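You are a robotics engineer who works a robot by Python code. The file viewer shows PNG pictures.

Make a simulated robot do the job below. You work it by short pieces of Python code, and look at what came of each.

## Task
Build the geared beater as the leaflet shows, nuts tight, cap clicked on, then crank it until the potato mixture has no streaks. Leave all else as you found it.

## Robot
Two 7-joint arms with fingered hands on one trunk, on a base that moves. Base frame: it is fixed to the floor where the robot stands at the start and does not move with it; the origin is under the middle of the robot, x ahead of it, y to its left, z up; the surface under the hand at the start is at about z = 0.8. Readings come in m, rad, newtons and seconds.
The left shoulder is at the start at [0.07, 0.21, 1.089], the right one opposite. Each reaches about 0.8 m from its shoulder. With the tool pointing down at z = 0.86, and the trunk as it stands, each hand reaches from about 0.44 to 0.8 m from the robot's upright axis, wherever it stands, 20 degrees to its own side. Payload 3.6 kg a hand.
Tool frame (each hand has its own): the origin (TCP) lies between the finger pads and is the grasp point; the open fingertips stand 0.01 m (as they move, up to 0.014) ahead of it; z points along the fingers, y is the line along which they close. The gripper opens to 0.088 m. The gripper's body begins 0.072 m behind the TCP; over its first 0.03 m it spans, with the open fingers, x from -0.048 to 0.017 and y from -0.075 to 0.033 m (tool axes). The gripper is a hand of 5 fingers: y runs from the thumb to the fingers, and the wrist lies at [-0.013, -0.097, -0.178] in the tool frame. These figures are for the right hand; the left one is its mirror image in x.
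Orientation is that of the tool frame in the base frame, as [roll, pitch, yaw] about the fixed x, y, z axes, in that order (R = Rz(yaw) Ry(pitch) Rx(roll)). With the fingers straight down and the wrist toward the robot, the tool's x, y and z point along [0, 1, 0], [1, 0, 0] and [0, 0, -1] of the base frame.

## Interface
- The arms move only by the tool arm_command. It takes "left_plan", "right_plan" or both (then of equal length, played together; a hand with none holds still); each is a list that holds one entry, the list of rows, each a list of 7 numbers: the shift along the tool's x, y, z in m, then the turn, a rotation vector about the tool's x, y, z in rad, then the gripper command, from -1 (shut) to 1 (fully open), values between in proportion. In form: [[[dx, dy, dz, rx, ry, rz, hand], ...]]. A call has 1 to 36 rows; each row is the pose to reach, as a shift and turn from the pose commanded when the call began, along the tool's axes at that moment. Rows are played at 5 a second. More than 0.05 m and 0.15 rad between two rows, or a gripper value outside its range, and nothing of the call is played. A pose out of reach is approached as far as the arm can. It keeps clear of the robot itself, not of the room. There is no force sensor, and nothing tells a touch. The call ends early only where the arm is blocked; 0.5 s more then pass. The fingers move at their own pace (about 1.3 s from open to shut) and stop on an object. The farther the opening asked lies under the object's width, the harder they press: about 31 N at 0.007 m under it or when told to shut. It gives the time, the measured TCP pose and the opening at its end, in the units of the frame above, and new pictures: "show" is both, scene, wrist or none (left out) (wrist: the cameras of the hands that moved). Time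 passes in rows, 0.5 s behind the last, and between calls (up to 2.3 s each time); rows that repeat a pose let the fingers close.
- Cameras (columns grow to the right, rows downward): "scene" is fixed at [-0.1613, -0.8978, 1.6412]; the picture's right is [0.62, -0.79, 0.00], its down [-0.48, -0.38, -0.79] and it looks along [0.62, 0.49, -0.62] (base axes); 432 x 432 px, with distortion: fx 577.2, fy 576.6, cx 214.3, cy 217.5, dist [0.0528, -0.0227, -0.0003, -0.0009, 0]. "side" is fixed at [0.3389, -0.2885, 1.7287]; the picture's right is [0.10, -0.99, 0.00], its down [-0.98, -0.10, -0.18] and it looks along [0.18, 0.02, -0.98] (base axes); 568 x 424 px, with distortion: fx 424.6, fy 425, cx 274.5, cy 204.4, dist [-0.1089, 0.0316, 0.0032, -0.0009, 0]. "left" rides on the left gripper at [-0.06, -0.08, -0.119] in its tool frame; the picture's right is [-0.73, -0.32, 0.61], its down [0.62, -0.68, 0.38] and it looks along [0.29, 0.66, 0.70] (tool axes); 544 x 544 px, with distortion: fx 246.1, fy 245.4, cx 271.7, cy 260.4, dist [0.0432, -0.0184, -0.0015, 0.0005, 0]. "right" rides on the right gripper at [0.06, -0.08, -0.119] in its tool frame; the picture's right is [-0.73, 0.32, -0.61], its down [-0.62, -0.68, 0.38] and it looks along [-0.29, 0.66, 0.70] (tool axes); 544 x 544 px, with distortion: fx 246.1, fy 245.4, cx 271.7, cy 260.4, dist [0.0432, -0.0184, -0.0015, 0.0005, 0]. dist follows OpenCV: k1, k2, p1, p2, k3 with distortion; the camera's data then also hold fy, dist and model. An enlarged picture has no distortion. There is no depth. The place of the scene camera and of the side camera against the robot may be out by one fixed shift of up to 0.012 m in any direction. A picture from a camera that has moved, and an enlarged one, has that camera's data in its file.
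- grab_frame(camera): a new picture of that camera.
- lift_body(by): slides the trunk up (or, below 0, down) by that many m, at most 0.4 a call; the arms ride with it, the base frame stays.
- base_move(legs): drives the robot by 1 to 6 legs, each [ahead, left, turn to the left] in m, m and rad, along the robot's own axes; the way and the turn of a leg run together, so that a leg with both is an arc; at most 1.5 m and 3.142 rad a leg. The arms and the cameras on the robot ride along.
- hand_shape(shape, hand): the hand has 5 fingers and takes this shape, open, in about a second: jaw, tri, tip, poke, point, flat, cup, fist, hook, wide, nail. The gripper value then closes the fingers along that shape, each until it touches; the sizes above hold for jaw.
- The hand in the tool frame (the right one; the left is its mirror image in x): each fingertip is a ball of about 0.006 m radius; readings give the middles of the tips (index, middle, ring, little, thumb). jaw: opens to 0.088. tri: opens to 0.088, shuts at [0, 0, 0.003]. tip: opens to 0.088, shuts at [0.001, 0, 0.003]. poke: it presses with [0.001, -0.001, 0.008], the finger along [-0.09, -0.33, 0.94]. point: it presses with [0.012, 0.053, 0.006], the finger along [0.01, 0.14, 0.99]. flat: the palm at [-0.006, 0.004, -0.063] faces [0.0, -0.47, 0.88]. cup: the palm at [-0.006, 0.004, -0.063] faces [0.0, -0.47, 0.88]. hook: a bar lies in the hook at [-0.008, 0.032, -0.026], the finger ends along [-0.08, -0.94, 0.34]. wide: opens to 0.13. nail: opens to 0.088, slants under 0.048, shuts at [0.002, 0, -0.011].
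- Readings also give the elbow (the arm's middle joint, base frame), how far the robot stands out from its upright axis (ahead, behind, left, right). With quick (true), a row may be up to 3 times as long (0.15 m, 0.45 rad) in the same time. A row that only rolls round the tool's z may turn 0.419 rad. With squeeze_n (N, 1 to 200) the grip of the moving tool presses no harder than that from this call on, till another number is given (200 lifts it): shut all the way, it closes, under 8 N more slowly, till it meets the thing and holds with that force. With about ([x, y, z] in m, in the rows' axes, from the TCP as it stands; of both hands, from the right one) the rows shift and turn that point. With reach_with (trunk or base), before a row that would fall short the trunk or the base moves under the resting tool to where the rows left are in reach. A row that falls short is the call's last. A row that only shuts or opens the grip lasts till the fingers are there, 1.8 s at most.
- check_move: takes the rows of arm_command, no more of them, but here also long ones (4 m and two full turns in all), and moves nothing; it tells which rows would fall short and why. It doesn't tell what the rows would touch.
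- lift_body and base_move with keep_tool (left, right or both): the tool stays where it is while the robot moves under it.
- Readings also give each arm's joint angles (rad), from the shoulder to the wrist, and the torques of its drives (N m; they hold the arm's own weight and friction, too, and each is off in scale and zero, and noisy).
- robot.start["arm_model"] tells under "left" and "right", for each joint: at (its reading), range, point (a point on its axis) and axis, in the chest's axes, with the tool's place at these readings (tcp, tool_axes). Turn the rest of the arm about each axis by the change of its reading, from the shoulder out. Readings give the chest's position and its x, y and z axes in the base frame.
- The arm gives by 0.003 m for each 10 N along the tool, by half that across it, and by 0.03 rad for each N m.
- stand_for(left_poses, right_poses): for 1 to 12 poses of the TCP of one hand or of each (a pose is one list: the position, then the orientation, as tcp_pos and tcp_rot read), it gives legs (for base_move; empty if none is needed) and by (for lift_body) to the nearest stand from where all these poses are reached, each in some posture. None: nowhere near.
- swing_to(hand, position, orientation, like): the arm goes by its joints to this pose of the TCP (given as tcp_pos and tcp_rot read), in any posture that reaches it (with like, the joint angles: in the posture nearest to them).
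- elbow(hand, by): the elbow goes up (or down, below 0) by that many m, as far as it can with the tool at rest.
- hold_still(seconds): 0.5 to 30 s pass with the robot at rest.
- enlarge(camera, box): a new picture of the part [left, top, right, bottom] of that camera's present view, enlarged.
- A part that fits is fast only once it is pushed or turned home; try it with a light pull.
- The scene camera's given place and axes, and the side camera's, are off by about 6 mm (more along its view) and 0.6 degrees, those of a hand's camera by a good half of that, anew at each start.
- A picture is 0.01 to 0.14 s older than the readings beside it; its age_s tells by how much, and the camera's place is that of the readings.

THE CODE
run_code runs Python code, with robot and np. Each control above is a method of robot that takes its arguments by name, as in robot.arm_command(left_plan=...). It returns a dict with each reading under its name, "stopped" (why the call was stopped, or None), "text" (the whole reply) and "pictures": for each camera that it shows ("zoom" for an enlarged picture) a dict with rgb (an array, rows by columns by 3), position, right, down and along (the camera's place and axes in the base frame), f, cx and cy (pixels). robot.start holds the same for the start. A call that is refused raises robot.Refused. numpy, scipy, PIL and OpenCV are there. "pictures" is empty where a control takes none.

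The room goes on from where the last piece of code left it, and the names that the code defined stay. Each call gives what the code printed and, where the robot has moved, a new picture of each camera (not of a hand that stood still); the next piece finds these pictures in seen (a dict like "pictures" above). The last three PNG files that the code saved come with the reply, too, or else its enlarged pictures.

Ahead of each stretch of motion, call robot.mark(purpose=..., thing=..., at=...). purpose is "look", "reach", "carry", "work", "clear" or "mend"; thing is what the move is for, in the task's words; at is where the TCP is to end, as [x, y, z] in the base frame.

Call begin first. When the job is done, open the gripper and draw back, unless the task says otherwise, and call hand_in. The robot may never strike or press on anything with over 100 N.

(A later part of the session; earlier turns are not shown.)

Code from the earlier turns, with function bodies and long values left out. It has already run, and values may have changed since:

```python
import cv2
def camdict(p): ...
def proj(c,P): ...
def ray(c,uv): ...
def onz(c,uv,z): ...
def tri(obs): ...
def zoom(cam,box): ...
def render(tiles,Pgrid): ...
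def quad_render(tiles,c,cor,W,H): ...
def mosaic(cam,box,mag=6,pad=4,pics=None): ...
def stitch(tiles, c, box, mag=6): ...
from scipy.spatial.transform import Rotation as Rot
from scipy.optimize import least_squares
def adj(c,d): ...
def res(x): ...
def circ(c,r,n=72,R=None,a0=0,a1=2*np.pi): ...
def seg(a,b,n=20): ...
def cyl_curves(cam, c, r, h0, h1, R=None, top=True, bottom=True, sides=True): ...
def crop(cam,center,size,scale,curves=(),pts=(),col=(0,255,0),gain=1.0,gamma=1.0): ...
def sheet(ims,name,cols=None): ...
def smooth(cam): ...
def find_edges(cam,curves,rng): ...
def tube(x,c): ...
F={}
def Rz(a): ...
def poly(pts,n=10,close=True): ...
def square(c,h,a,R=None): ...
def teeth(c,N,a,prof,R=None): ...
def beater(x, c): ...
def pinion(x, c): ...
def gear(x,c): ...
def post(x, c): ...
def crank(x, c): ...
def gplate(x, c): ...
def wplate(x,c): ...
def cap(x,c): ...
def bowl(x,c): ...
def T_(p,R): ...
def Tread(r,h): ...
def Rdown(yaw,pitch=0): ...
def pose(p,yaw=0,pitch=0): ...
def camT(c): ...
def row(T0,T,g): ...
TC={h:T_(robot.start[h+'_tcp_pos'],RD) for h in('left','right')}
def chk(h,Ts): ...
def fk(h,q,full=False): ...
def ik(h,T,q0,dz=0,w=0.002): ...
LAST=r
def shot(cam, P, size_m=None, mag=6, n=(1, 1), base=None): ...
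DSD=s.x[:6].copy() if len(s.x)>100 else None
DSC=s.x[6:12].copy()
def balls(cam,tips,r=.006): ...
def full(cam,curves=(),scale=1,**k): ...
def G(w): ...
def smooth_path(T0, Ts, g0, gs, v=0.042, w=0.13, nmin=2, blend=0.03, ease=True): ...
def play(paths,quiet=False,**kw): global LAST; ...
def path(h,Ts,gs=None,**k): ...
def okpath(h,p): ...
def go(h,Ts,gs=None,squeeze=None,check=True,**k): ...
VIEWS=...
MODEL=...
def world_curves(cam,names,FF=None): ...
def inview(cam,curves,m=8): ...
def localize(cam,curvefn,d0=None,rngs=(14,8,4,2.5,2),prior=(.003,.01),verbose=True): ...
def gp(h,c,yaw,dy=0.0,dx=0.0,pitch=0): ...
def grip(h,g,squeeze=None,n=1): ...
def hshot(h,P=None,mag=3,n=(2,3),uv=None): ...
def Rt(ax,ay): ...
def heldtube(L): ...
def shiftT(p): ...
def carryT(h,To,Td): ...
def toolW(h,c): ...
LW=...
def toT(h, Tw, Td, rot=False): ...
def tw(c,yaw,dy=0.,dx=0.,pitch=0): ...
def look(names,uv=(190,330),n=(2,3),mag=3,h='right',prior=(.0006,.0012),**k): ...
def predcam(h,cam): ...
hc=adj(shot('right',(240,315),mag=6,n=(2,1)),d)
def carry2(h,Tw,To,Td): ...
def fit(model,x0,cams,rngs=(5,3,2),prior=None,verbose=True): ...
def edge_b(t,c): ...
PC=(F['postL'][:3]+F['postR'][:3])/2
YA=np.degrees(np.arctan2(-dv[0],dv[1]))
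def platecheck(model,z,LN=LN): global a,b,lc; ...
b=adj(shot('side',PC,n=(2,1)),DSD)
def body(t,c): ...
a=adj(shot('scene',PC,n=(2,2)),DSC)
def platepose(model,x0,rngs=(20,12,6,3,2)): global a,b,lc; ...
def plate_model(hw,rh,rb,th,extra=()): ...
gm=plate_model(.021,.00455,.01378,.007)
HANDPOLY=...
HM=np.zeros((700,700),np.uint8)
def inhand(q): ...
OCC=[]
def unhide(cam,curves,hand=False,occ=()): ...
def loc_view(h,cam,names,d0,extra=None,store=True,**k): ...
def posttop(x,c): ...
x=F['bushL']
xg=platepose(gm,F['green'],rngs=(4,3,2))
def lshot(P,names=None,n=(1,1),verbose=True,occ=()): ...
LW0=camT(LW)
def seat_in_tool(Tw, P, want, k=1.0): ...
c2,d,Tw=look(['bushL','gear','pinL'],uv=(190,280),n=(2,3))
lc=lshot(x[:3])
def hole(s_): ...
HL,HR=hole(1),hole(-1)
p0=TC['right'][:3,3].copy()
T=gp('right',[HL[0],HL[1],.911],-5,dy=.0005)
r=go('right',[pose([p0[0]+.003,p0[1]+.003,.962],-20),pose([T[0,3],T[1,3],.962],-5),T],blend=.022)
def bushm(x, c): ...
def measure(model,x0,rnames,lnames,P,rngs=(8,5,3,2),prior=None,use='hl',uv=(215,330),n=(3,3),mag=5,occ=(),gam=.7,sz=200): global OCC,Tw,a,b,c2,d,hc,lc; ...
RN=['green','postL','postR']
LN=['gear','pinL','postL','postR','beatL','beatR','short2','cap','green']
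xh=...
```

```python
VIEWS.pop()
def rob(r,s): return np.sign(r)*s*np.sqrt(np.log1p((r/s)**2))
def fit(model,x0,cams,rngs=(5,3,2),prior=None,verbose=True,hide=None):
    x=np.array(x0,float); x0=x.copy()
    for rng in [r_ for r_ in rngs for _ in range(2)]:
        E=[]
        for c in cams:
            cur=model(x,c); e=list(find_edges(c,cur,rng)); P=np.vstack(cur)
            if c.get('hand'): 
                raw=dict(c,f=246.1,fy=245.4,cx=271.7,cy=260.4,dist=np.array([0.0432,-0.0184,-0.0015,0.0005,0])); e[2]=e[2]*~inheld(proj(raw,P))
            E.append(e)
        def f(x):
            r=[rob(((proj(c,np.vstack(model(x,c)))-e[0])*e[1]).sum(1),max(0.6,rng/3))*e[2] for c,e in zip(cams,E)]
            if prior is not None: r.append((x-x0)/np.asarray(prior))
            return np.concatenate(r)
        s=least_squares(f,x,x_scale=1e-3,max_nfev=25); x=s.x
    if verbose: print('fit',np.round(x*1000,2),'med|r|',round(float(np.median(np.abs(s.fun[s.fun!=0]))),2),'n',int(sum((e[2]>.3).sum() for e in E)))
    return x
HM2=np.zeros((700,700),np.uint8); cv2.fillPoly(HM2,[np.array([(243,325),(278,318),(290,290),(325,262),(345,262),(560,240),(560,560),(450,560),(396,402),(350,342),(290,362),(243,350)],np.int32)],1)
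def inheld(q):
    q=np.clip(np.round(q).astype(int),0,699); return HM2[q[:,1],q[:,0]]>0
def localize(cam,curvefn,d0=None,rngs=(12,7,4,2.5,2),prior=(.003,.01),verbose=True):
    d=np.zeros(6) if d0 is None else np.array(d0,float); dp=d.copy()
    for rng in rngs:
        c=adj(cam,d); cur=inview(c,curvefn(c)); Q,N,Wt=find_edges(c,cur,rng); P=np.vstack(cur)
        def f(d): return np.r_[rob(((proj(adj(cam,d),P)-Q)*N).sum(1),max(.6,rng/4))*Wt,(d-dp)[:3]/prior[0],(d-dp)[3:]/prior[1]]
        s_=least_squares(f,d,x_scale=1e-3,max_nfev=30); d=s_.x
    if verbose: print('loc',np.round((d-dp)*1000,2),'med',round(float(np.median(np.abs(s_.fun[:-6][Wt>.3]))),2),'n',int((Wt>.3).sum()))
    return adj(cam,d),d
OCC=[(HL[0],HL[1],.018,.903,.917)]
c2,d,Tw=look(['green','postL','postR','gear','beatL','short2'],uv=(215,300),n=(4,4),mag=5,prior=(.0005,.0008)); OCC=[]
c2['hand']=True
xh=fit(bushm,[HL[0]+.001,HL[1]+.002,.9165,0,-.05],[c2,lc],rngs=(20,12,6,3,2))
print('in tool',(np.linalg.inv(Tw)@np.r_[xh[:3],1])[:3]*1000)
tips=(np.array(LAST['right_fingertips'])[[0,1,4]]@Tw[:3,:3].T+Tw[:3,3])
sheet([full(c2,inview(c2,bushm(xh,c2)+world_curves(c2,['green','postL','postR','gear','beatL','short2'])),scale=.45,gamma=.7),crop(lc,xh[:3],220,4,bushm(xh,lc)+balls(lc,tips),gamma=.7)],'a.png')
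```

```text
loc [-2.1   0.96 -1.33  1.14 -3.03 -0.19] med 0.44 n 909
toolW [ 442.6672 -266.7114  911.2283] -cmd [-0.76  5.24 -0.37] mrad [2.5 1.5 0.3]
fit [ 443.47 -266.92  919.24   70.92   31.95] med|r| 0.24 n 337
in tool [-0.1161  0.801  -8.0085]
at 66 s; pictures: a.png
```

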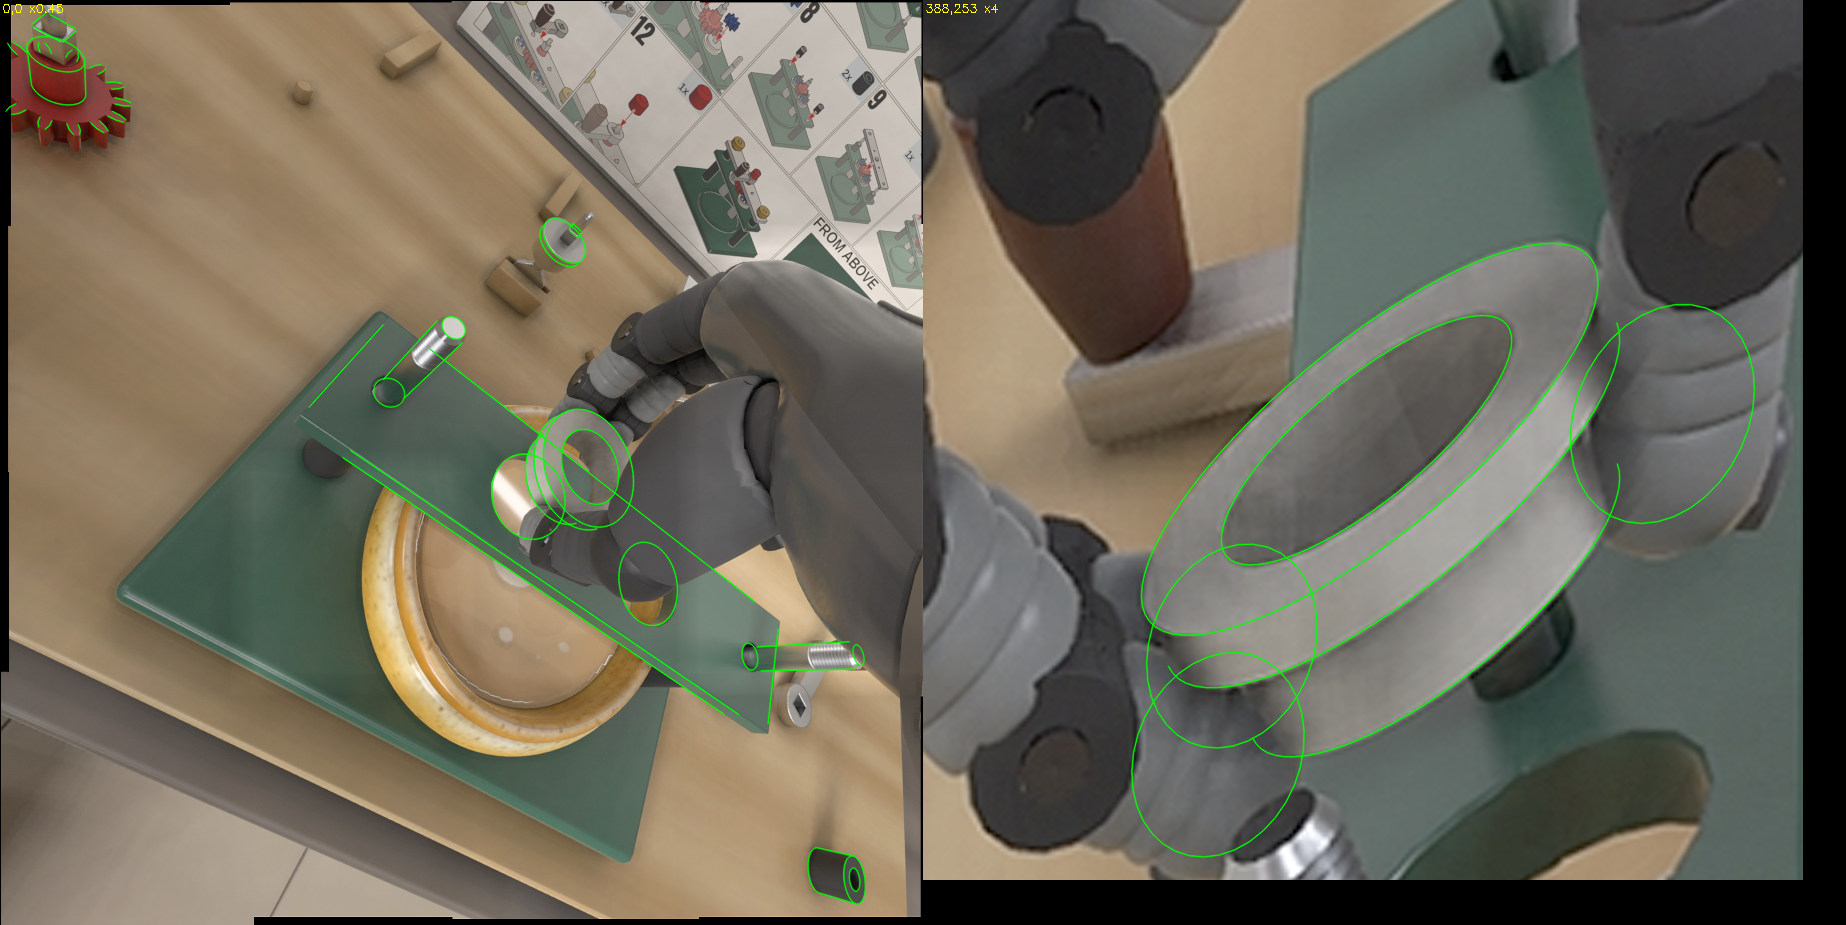

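```python
go('right',seat_in_tool(Tw,HL,[0,.0007,.0115],k=.75),v=.008)
def measure(model,x0,rnames,lnames,P,rngs=(10,6,3,2),prior=None,use='hl',uv=(215,300),n=(4,4),mag=5,occ=(),gam=.7,sz=200):
    global c2,d,Tw,hc,lc,a,OCC,b
    OCC=list(occ)
    c2,d,Tw=look(rnames,uv=uv,n=n,mag=mag,prior=(.0005,.0008)); OCC=[]
    hc=c2; hc['hand']=True; cams=[hc] if 'h' in use else []
    lc=lshot((360,110),lnames,n=(2,3),verbose=True,occ=occ)
    a=adj(shot('scene',P),DSC)
    if 'l' in use: cams.append(lc)
    if 's' in use: cams.append(a)
    if callable(x0): x0=x0(Tw)
    x=fit(model,x0,cams,rngs=rngs,prior=prior)
    w=lambda c:model(x,c)+inview(c,unhide(c,world_curves(c,rnames),occ=occ))
    sheet([crop(hc,P,600,1,w(hc),gamma=gam),crop(lc,P,sz,600/sz,w(lc),gamma=gam),crop(a,P,sz,600/sz,model(x,a),gamma=gam)],'a.png')
    return x
def intool(P): return (np.linalg.inv(Tw)@np.r_[P[:3],1])[:3]*1000
RN=['green','postL','postR','gear','beatL','short2']
xh=measure(bushm,lambda Tw:np.r_[(Tw@[0,.0008,-.008,1])[:3],xh[3:5]],RN,LN,HL+[0,0,.01],occ=[(HL[0],HL[1],.018,.888,.902)])
print('offset',(xh[:3]-HL)*1000,'bush in tool',intool(xh),'hole in tool',intool(HL),LAST['right_fingertips'])
```

```text
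right t 66.9 cmd [ 444.6183 -273.6398  895.0728] read-cmd mm [1.1 1.  2.3] mrad [1. 4. 0.] w 0.0227
loc [-1.36  1.18 -1.28 -1.31 -1.3  -1.75] med 0.36 n 732
toolW [ 446.3845 -269.7217  893.5124] -cmd [ 1.77  3.92 -1.56] mrad [ 0.1  3.2 -1.3]
left cam moved [-0.42 -0.94  0.6   0.58  0.2   0.44]
fit [ 446.41 -269.44  902.65   70.68   38.66] med|r| 0.25 n 337
offset [ 1.4796 -0.4439 19.4494] bush in tool [ 0.2825 -0.0293 -9.137 ] hole in tool [ 0.5975 -1.4805 10.317 ] [[0.0064, 0.0154, 0.0028], [-0.0065, 0.0151, 0.0031], [-0.0207, -0.0045, -0.0553], [-0.0307, -0.0049, -0.0595], [-0.0006, -0.0167, 0.0015]]
at 67 s; pictures: scene, right, side, a.png
```

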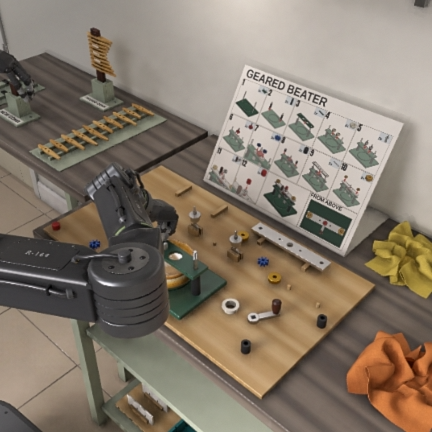

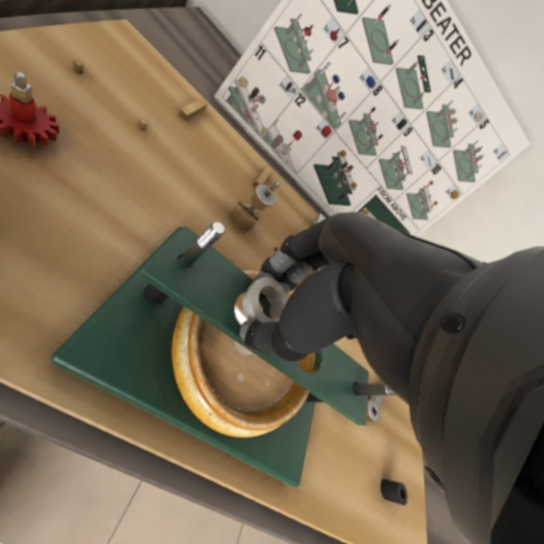

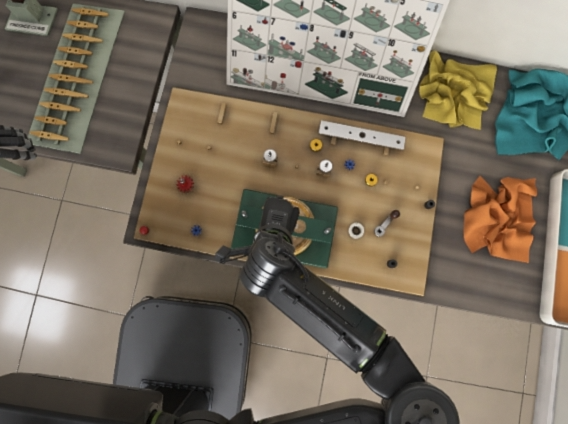

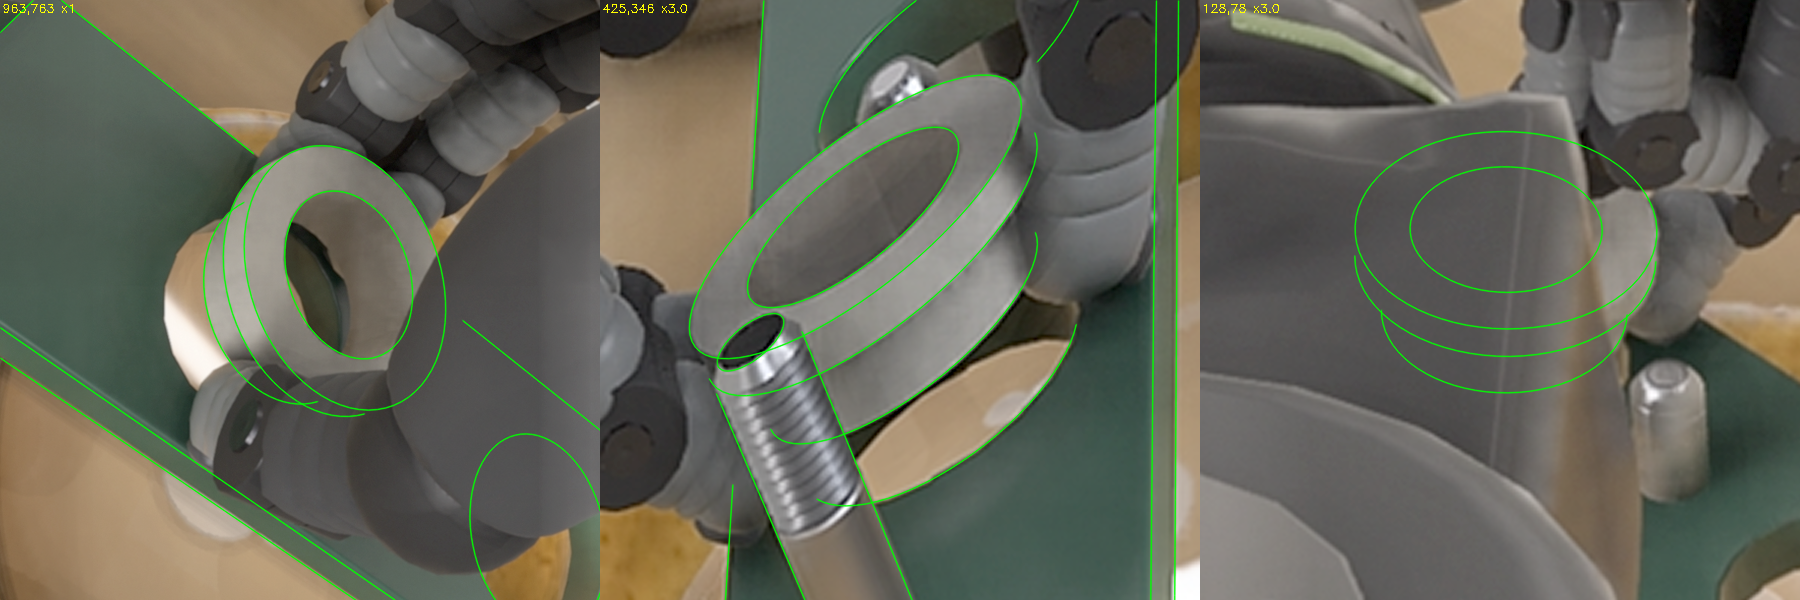

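```python
T=shiftT([-.0014,.0004,0])@TC['right']
r=play({'right':[(T,-1),(T,G(.0272))]}); print(r['right_fingertips'])
xh=measure(bushm,lambda Tw:np.r_[(Tw@[0,.0005,-.006,1])[:3],0.02,0.02],RN,LN,HL+[0,0,.01],occ=[(HL[0],HL[1],.018,.886,.900)],rngs=(20,12,6,3,2))
print('offset',(xh[:3]-HL)*1000,'bush in tool',intool(xh),'hole in tool',intool(HL))
```

```text
right t 67.7 cmd [ 443.2183 -273.2398  895.0728] read-cmd mm [-0.5  1.5  2.9] mrad [1. 2. 0.] w 0.0251
[[0.0062, 0.0172, 0.0028], [-0.0071, 0.0155, 0.0033], [-0.0207, -0.0045, -0.0553], [-0.0307, -0.0049, -0.0595], [0.0001, -0.0188, 0.0023]]
loc [-1.42  0.34 -1.04  0.91 -3.66 -0.2 ] med 0.36 n 788
toolW [ 443.727  -269.2571  894.3806] -cmd [ 0.51  3.98 -0.69] mrad [ 2.1 -1.2  0.3]
left cam moved [-0.46 -0.8   0.57  0.51  0.03  0.42]
fit [ 444.05 -269.45  901.87   67.81   14.23] med|r| 0.27 n 340
offset [-0.8811 -0.4531 18.6719] bush in tool [-0.1452  0.3445 -7.4913] hole in tool [ 0.341   1.1646 11.1825]
at 68 s; pictures: scene, side, a.png
```

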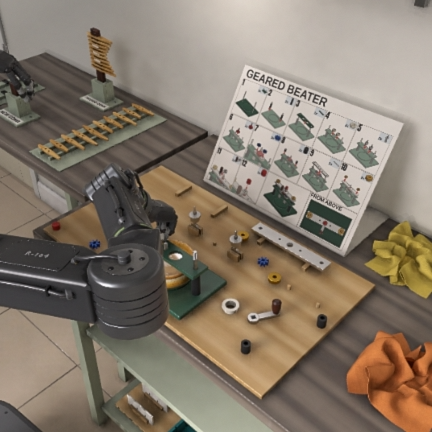

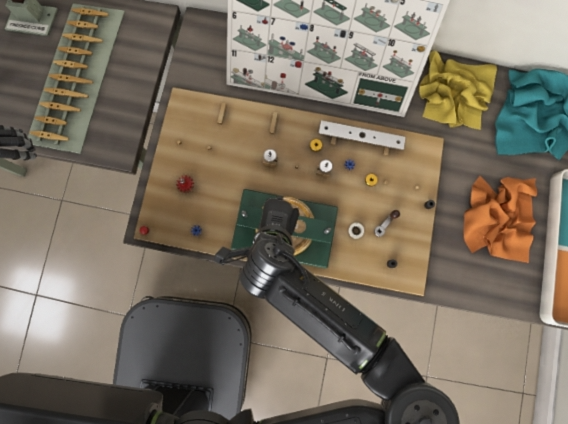

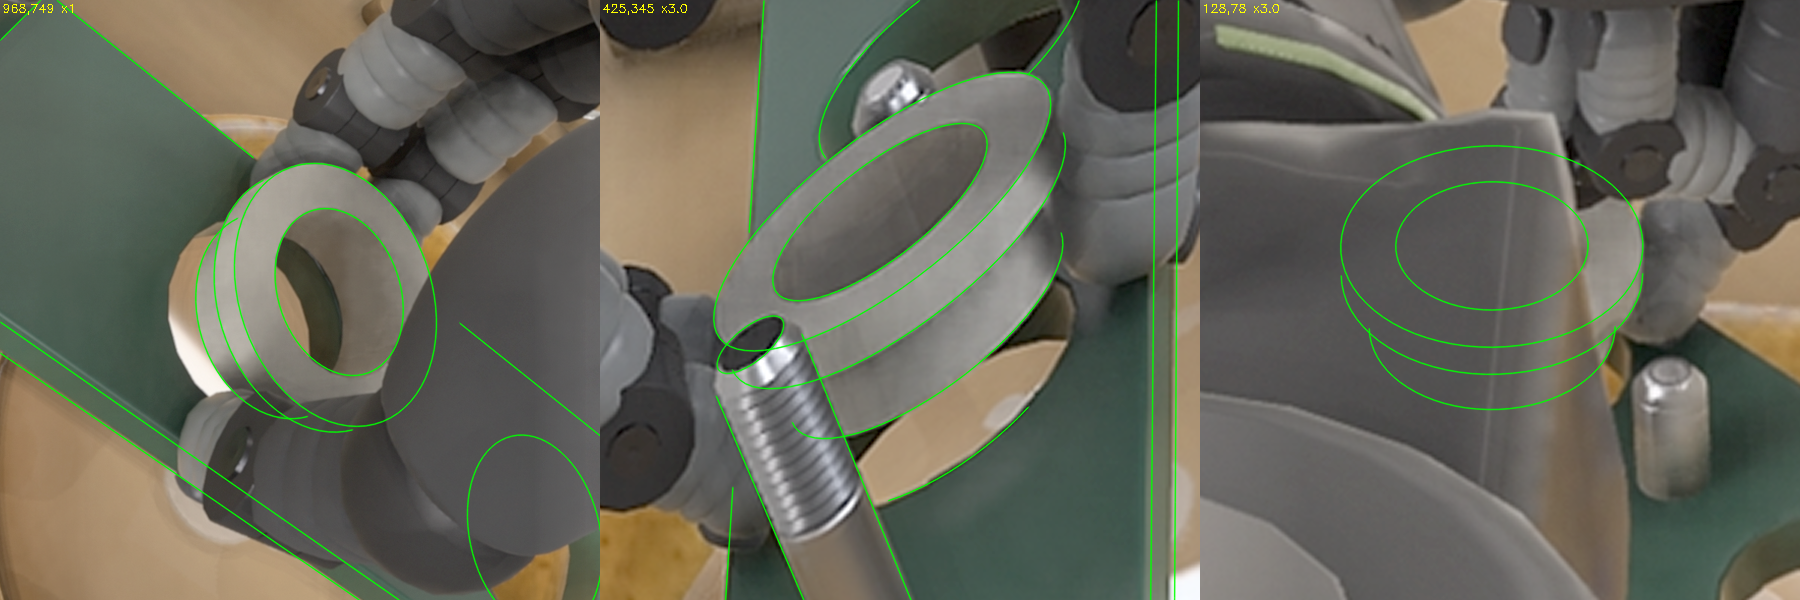

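```python
T=shiftT([.0006,0,-.0004])@TC['right']
r=play({'right':[(T,G(.0272)),(T,G(.0305))]}); print(r['right_fingertips'])
xh=measure(bushm,lambda Tw:np.r_[(Tw@[0,.0005,-.005,1])[:3],0.05,0.0],RN,LN,HL+[0,0,.01],occ=[(HL[0],HL[1],.018,.886,.900)],rngs=(20,12,6,3,2))
print('offset',(xh[:3]-HL)*1000,'bottom',(xh[:3]-.012*Rt(*xh[3:5])[:,2]-HL)*1000,'bush in tool',intool(xh),'hole in tool',intool(HL))
```

```text
right t 68.9 cmd [ 443.8183 -273.2398  894.6728] read-cmd mm [-1.2  1.7  1.2] mrad [1. 2. 0.] w 0.033
[[0.007, 0.0214, 0.0034], [-0.007, 0.0202, 0.0017], [-0.021, -0.0062, -0.0513], [-0.031, -0.0071, -0.0559], [-0.0007, -0.0219, 0.0014]]
loc [-0.76  0.17  0.18  0.63 -4.04 -0.06] med 0.37 n 752
toolW [ 444.3483 -269.2498  893.5551] -cmd [ 0.53  3.99 -1.12] mrad [ 1.9 -1.5  0.4]
left cam moved [-0.53 -0.69  0.64  0.45  0.14  0.38]
fit [ 443.06 -267.1   896.92  -42.19 -226.94] med|r| 0.5 n 285
offset [-1.8668  1.8948 13.7232] bottom [0.8323 1.393  2.0415] bush in tool [ 2.0371 -1.4623 -3.3661] hole in tool [ 0.2841  0.543  10.3564]
at 69 s; pictures: scene, right, side, a.png
```

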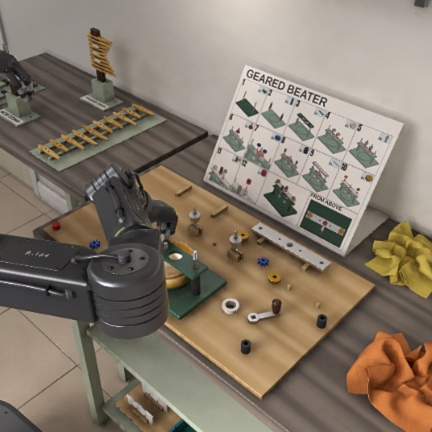

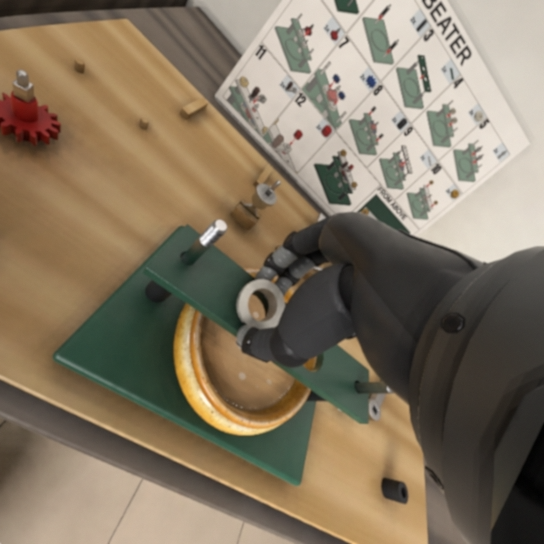

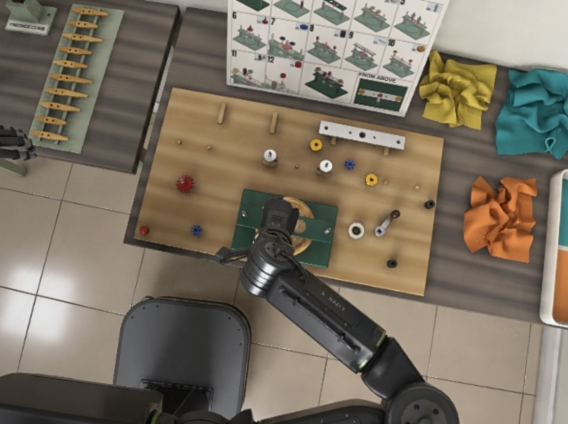

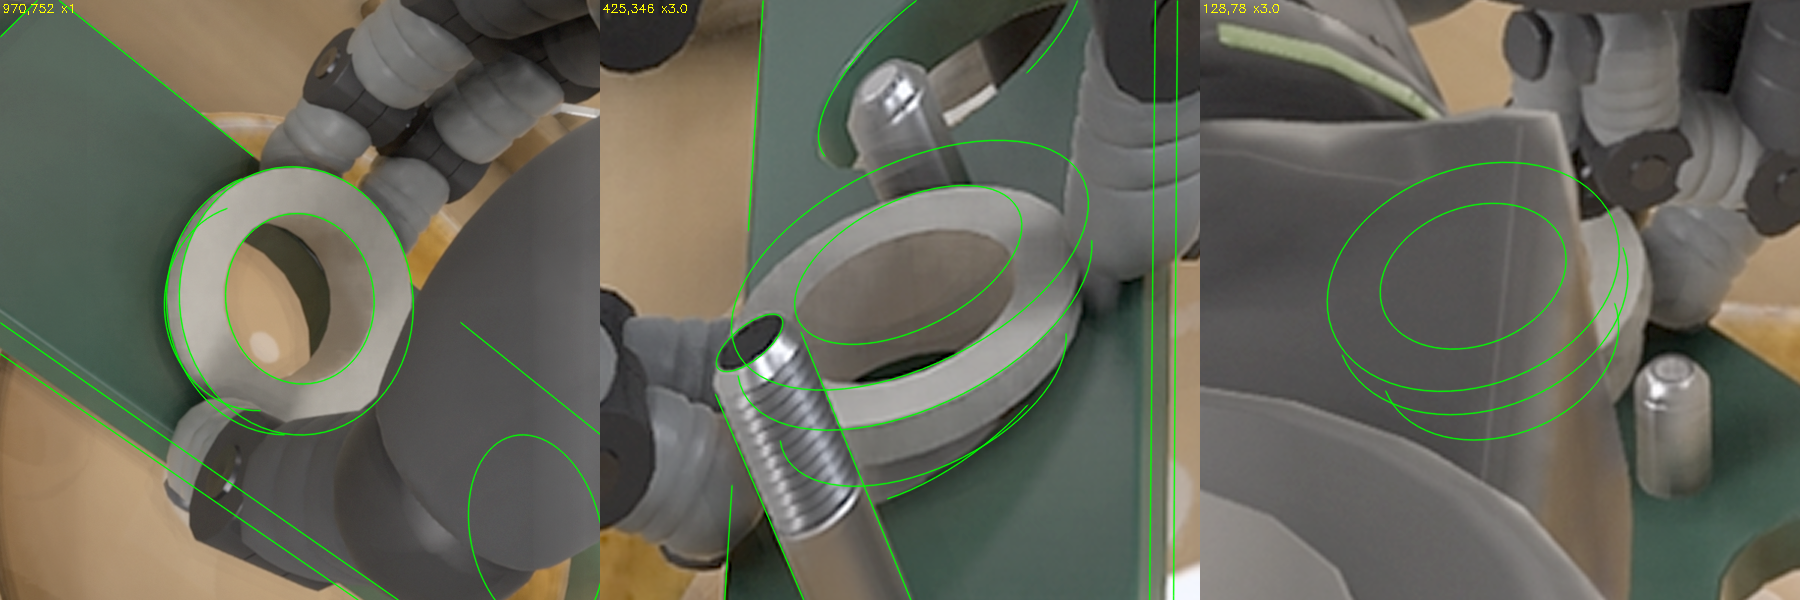

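```python
def multifit(model,x0s,cams,rngs=(10,6,3,2),prior=None):
    best=None
    for x0 in x0s:
        x=fit(model,x0,cams,rngs=rngs,prior=prior,verbose=False)
        sc_=0
        for c in cams:
            cur=model(x,c);Q,N,Wt=find_edges(c,cur,2); r_=np.abs(((proj(c,np.vstack(cur))-Q)*N).sum(1)); sc_+=(Wt*(r_<.8)).mean()
        if best is None or sc_>best[0]: best=(sc_,x)
    print('best',round(best[0]/len(cams),2),np.round(best[1]*1000,2)); return best[1]
xh=multifit(bushm,[np.r_[HL+[dx,0,z],0,t] for dx,t in[(-.002,-.25),(0,-.15)] for z in(.008,.011)],[hc,lc])
print('offset',(xh[:3]-HL)*1000,'bottom',(xh[:3]-.012*Rt(*xh[3:5])[:,2]-HL)*1000,'in tool',intool(xh))
tips=(np.array(LAST['right_fingertips'])[[0,1,4]]@Tw[:3,:3].T+Tw[:3,3])
sheet([crop(hc,xh[:3],600,1,bushm(xh,hc)+balls(hc,tips),gamma=.7),crop(lc,xh[:3],200,3,bushm(xh,lc)+balls(lc,tips),gamma=.7),crop(a,xh[:3],200,3,bushm(xh,a)+balls(a,tips),gamma=.7)],'a.png')
```

```text
best 0.39 [ 445.52 -268.72  892.98  -62.   -299.67]
offset [0.5947 0.2754 9.7838] bottom [ 4.1348 -0.4571 -1.6587] in tool [0.6294 1.125  0.5741]
at 69 s; pictures: a.png
```

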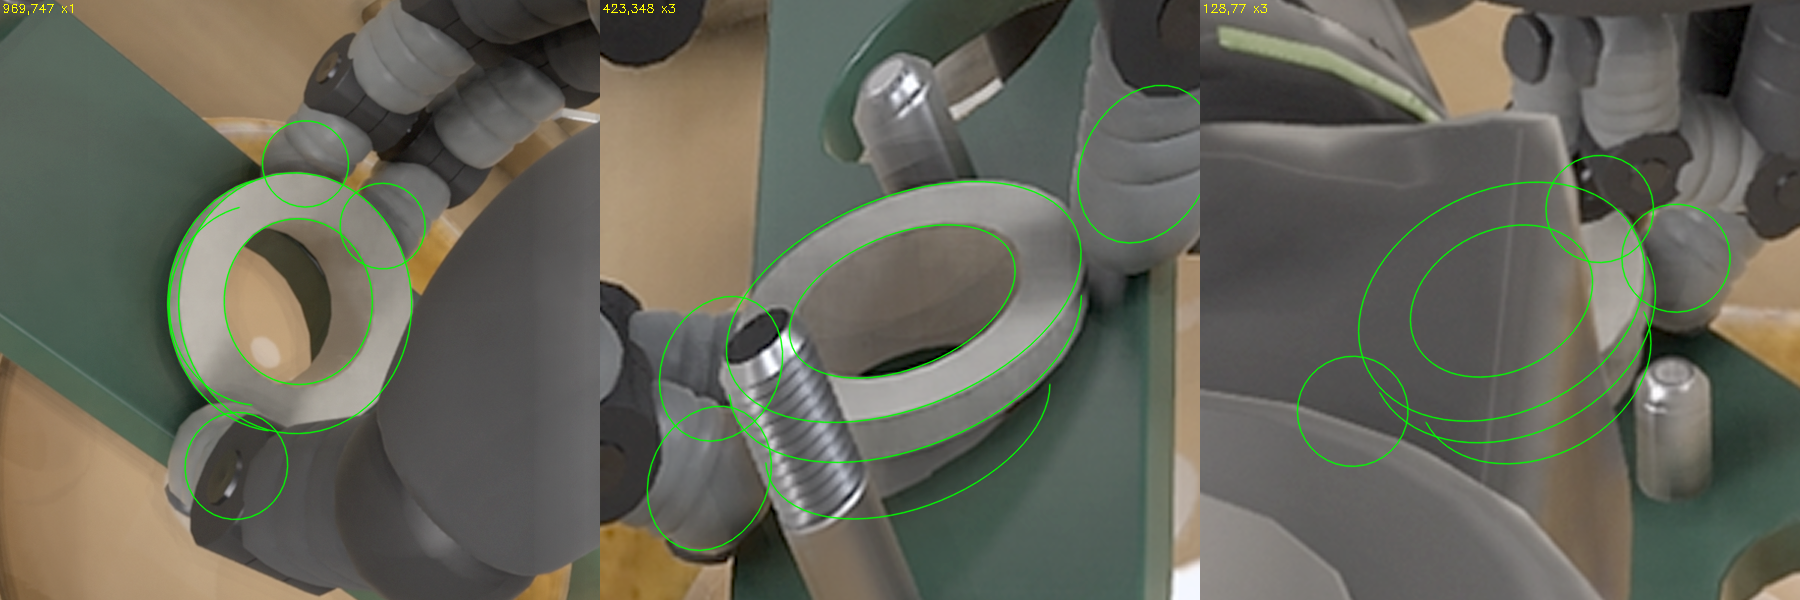

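```python
def flange(x,c):
    R=Rt(x[3],x[4]); return cyl_curves(c,x[:3],.0165,-.004,0,R,sides=False)+[circ(x[:3],.0105,R=R)]
xh=measure(flange,xh,RN,LN,HL+[0,0,.01],occ=[(HL[0],HL[1],.018,.886,.900)],rngs=(6,3,2))
print('offset',(xh[:3]-HL)*1000,'bottom',(xh[:3]-.012*Rt(*xh[3:5])[:,2]-HL)*1000,'in tool',intool(xh))
fit(flange,xh,[hc],rngs=(4,2));fit(flange,xh,[lc],rngs=(4,2))
sheet([crop(hc,xh[:3],400,2,gamma=.7),crop(lc,xh[:3],160,5,gamma=.7)],'b.png')
```

```text
loc [-0.77  0.17  0.19  0.65 -4.1  -0.06] med 0.36 n 749
toolW [ 444.343  -269.2494  893.5621] -cmd [ 0.52  3.99 -1.11] mrad [ 1.9 -1.6  0.4]
left cam moved [-0.52 -0.69  0.63  0.43  0.13  0.37]
fit [ 445.55 -268.75  892.95  -63.26 -303.7 ] med|r| 0.58 n 306
offset [0.6237 0.2487 9.7523] bottom [ 4.2099 -0.4983 -1.6749] in tool [0.6053 1.1615 0.6127]
fit [ 444.27 -267.89  895.05  -55.2  -259.35] med|r| 0.34 n 135
fit [ 444.35 -263.08  895.87  -51.82 -290.26] med|r| 0.22 n 169
at 69 s; pictures: a.png, b.png
```

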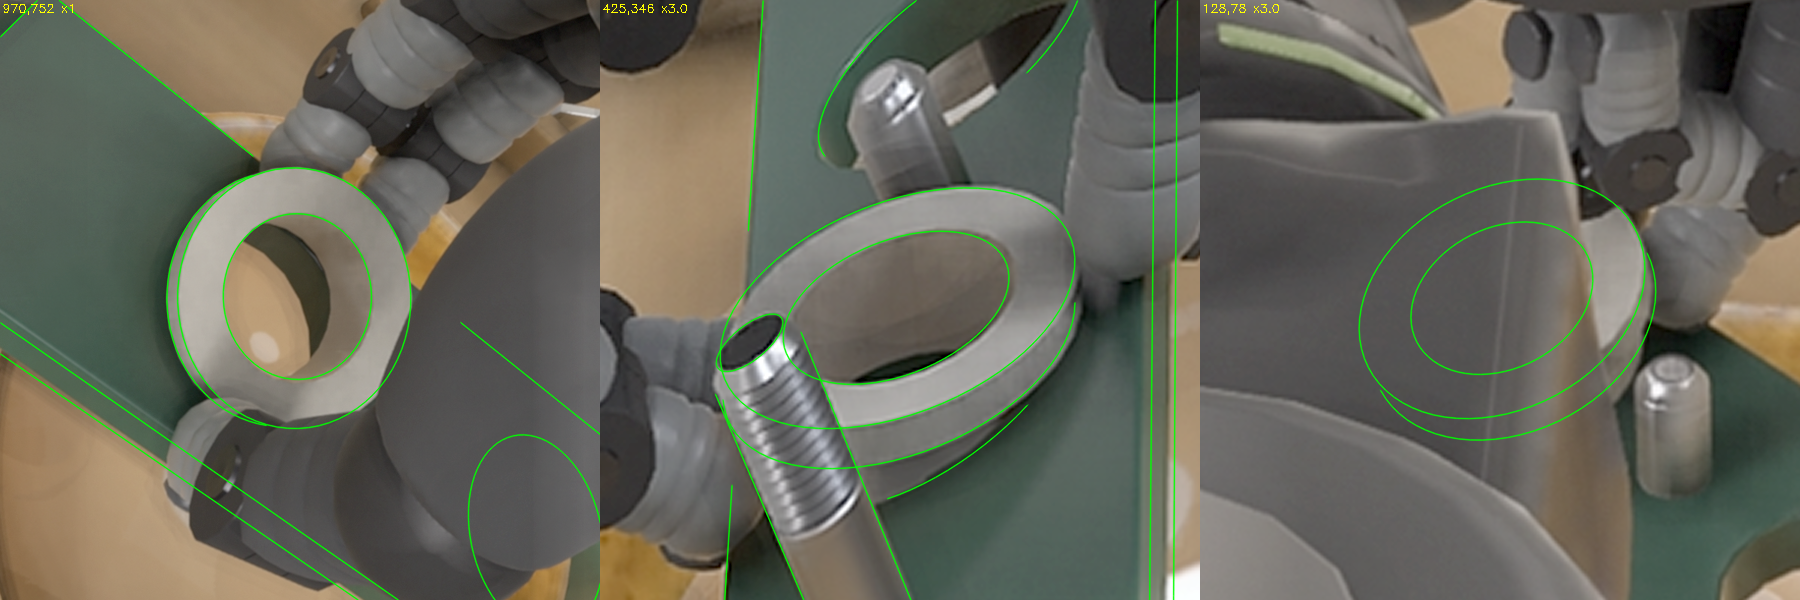

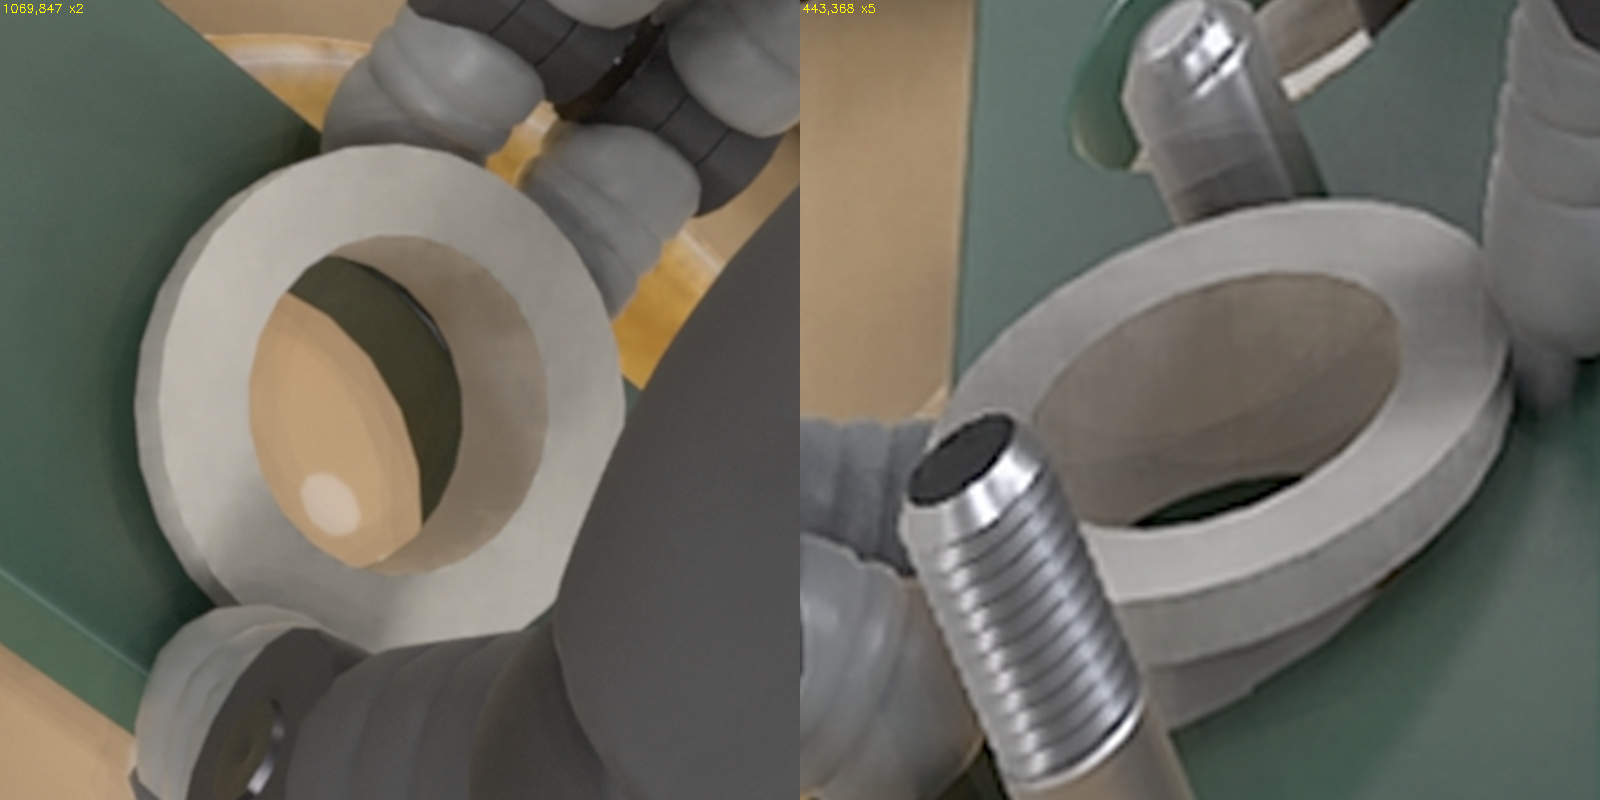

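```python
robot.mark(purpose='mend',thing='bush (left)',at=[HL[0]-.002,HL[1],.894])
T0=TC['right'].copy()
r=play({'right':[(shiftT([dx,-dx*.1,0])@T0,G(.0305)) for dx in(-.001,-.002,-.0028)]}); print(r['right_fingertips'])
xh=measure(flange,xh+[-.002,0,0,0,0],RN,LN,HL+[0,0,.01],occ=[(HL[0],HL[1],.018,.886,.900)],rngs=(14,8,4,2))
print('offset',(xh[:3]-HL)*1000,'bottom',(xh[:3]-.012*Rt(*xh[3:5])[:,2]-HL)*1000,'in tool',intool(xh))
```

```text
right t 70.1 cmd [ 441.0183 -272.9598  894.6728] read-cmd mm [-0.3  1.7  1.2] mrad [-0. -1. -1.] w 0.0314
[[0.0062, 0.0216, 0.0025], [-0.0078, 0.0206, 0.0033], [-0.0208, -0.0059, -0.0477], [-0.0311, -0.007, -0.0535], [-0.0007, -0.0219, 0.0014]]
loc [-0.66  0.24  0.53 -2.13 -0.01 -0.96] med 0.3 n 689
toolW [ 441.9806 -269.4055  893.7709] -cmd [ 0.96  3.55 -0.9 ] mrad [-2.2 -0.6 -1.5]
left cam moved [-0.13 -0.75  0.6   0.49  0.41  0.32]
fit [ 443.98 -268.02  892.78  -65.59 -366.72] med|r| 0.31 n 325
offset [-0.9496  0.9707  9.5755] bottom [ 3.3499  0.2017 -1.6013] in tool [1.5555 1.8685 0.9936]
at 70 s; pictures: scene, right, side, a.png
```

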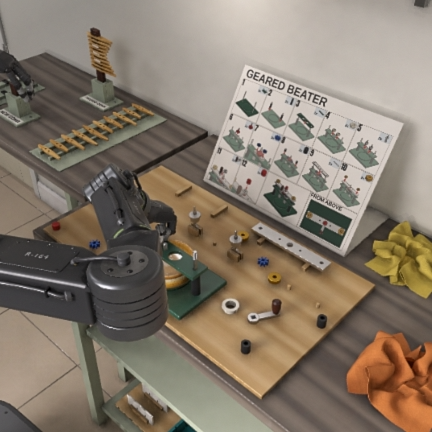

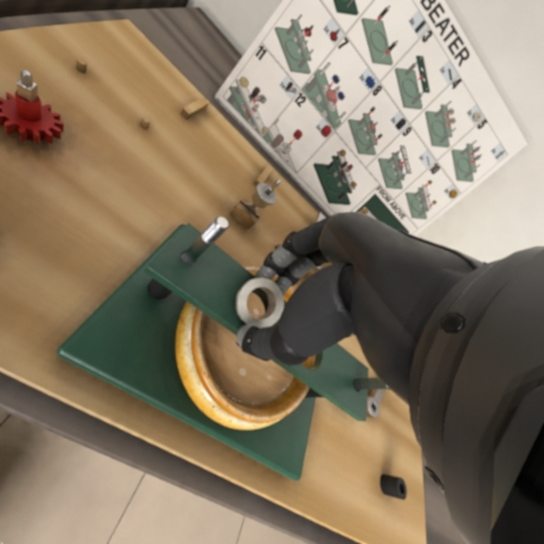

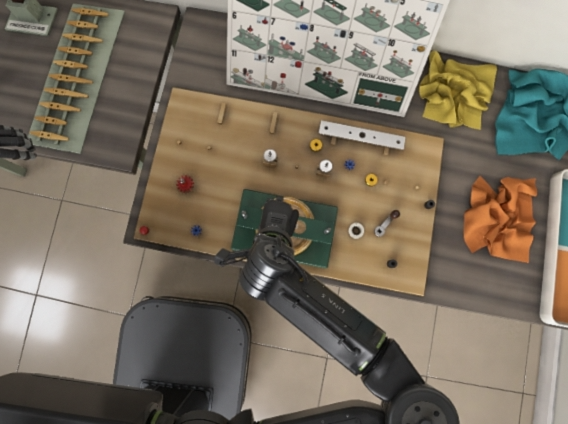

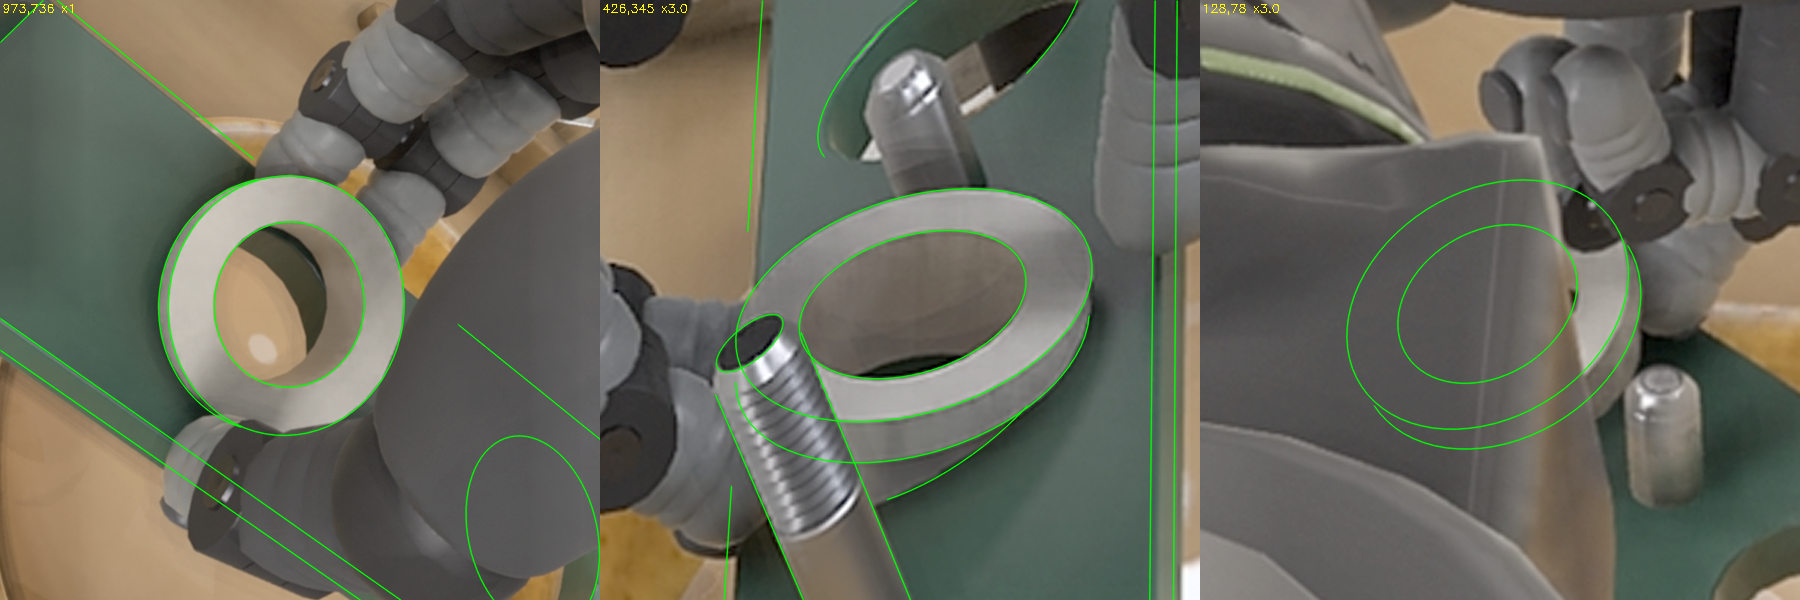

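```python
T0=TC['right'].copy()
r=play({'right':[(shiftT([0,0,.001])@T0,G(.044)),(shiftT([0,0,.003])@T0,G(.046)),(shiftT([0.001,0,.010])@T0,G(.046)),(shiftT([0.002,0,.016])@T0,G(.046))]})
xh=measure(flange,[HL[0],HL[1],.8915,-.04,-.22],RN,LN,HL+[0,0,.01],occ=[(HL[0],HL[1],.018,.884,.895)],rngs=(20,12,8,4,2))
print('offset',(xh[:3]-HL)*1000,'bottom',(xh[:3]-.012*Rt(*xh[3:5])[:,2]-HL)*1000,'in tool',intool(xh))
b=adj(shot('side',PC,n=(2,1)),DSD)
xg=fit(gm,F['green'],[b,lc,hc],rngs=(6,4,2))
```

```text
right t 71.5 cmd [ 443.0183 -272.9598  910.6728] read-cmd mm [-1.5  0.6  0.9] mrad [3. 3. 1.] w 0.0457
loc [-0.38  0.39 -0.5  -0.8  -2.51 -1.52] med 0.37 n 814
toolW [ 443.3384 -270.232   908.5513] -cmd [ 0.32  2.73 -2.12] mrad [ 2.5  0.8 -0. ]
left cam moved [-0.21 -0.88  0.66  0.65  0.3   0.35]
fit [ 444.69 -269.01  890.75  -44.02 -442.97] med|r| 0.37 n 325
offset [-0.2412 -0.0119  7.5457] bottom [ 4.9007 -0.5229 -3.2848] in tool [ 1.2954  1.2566 17.8075]
fit [ 441.59 -296.19  883.64   -4.65    3.51  -86.53] med|r| 0.5 n 907
at 72 s; pictures: scene, right, side, a.png
```

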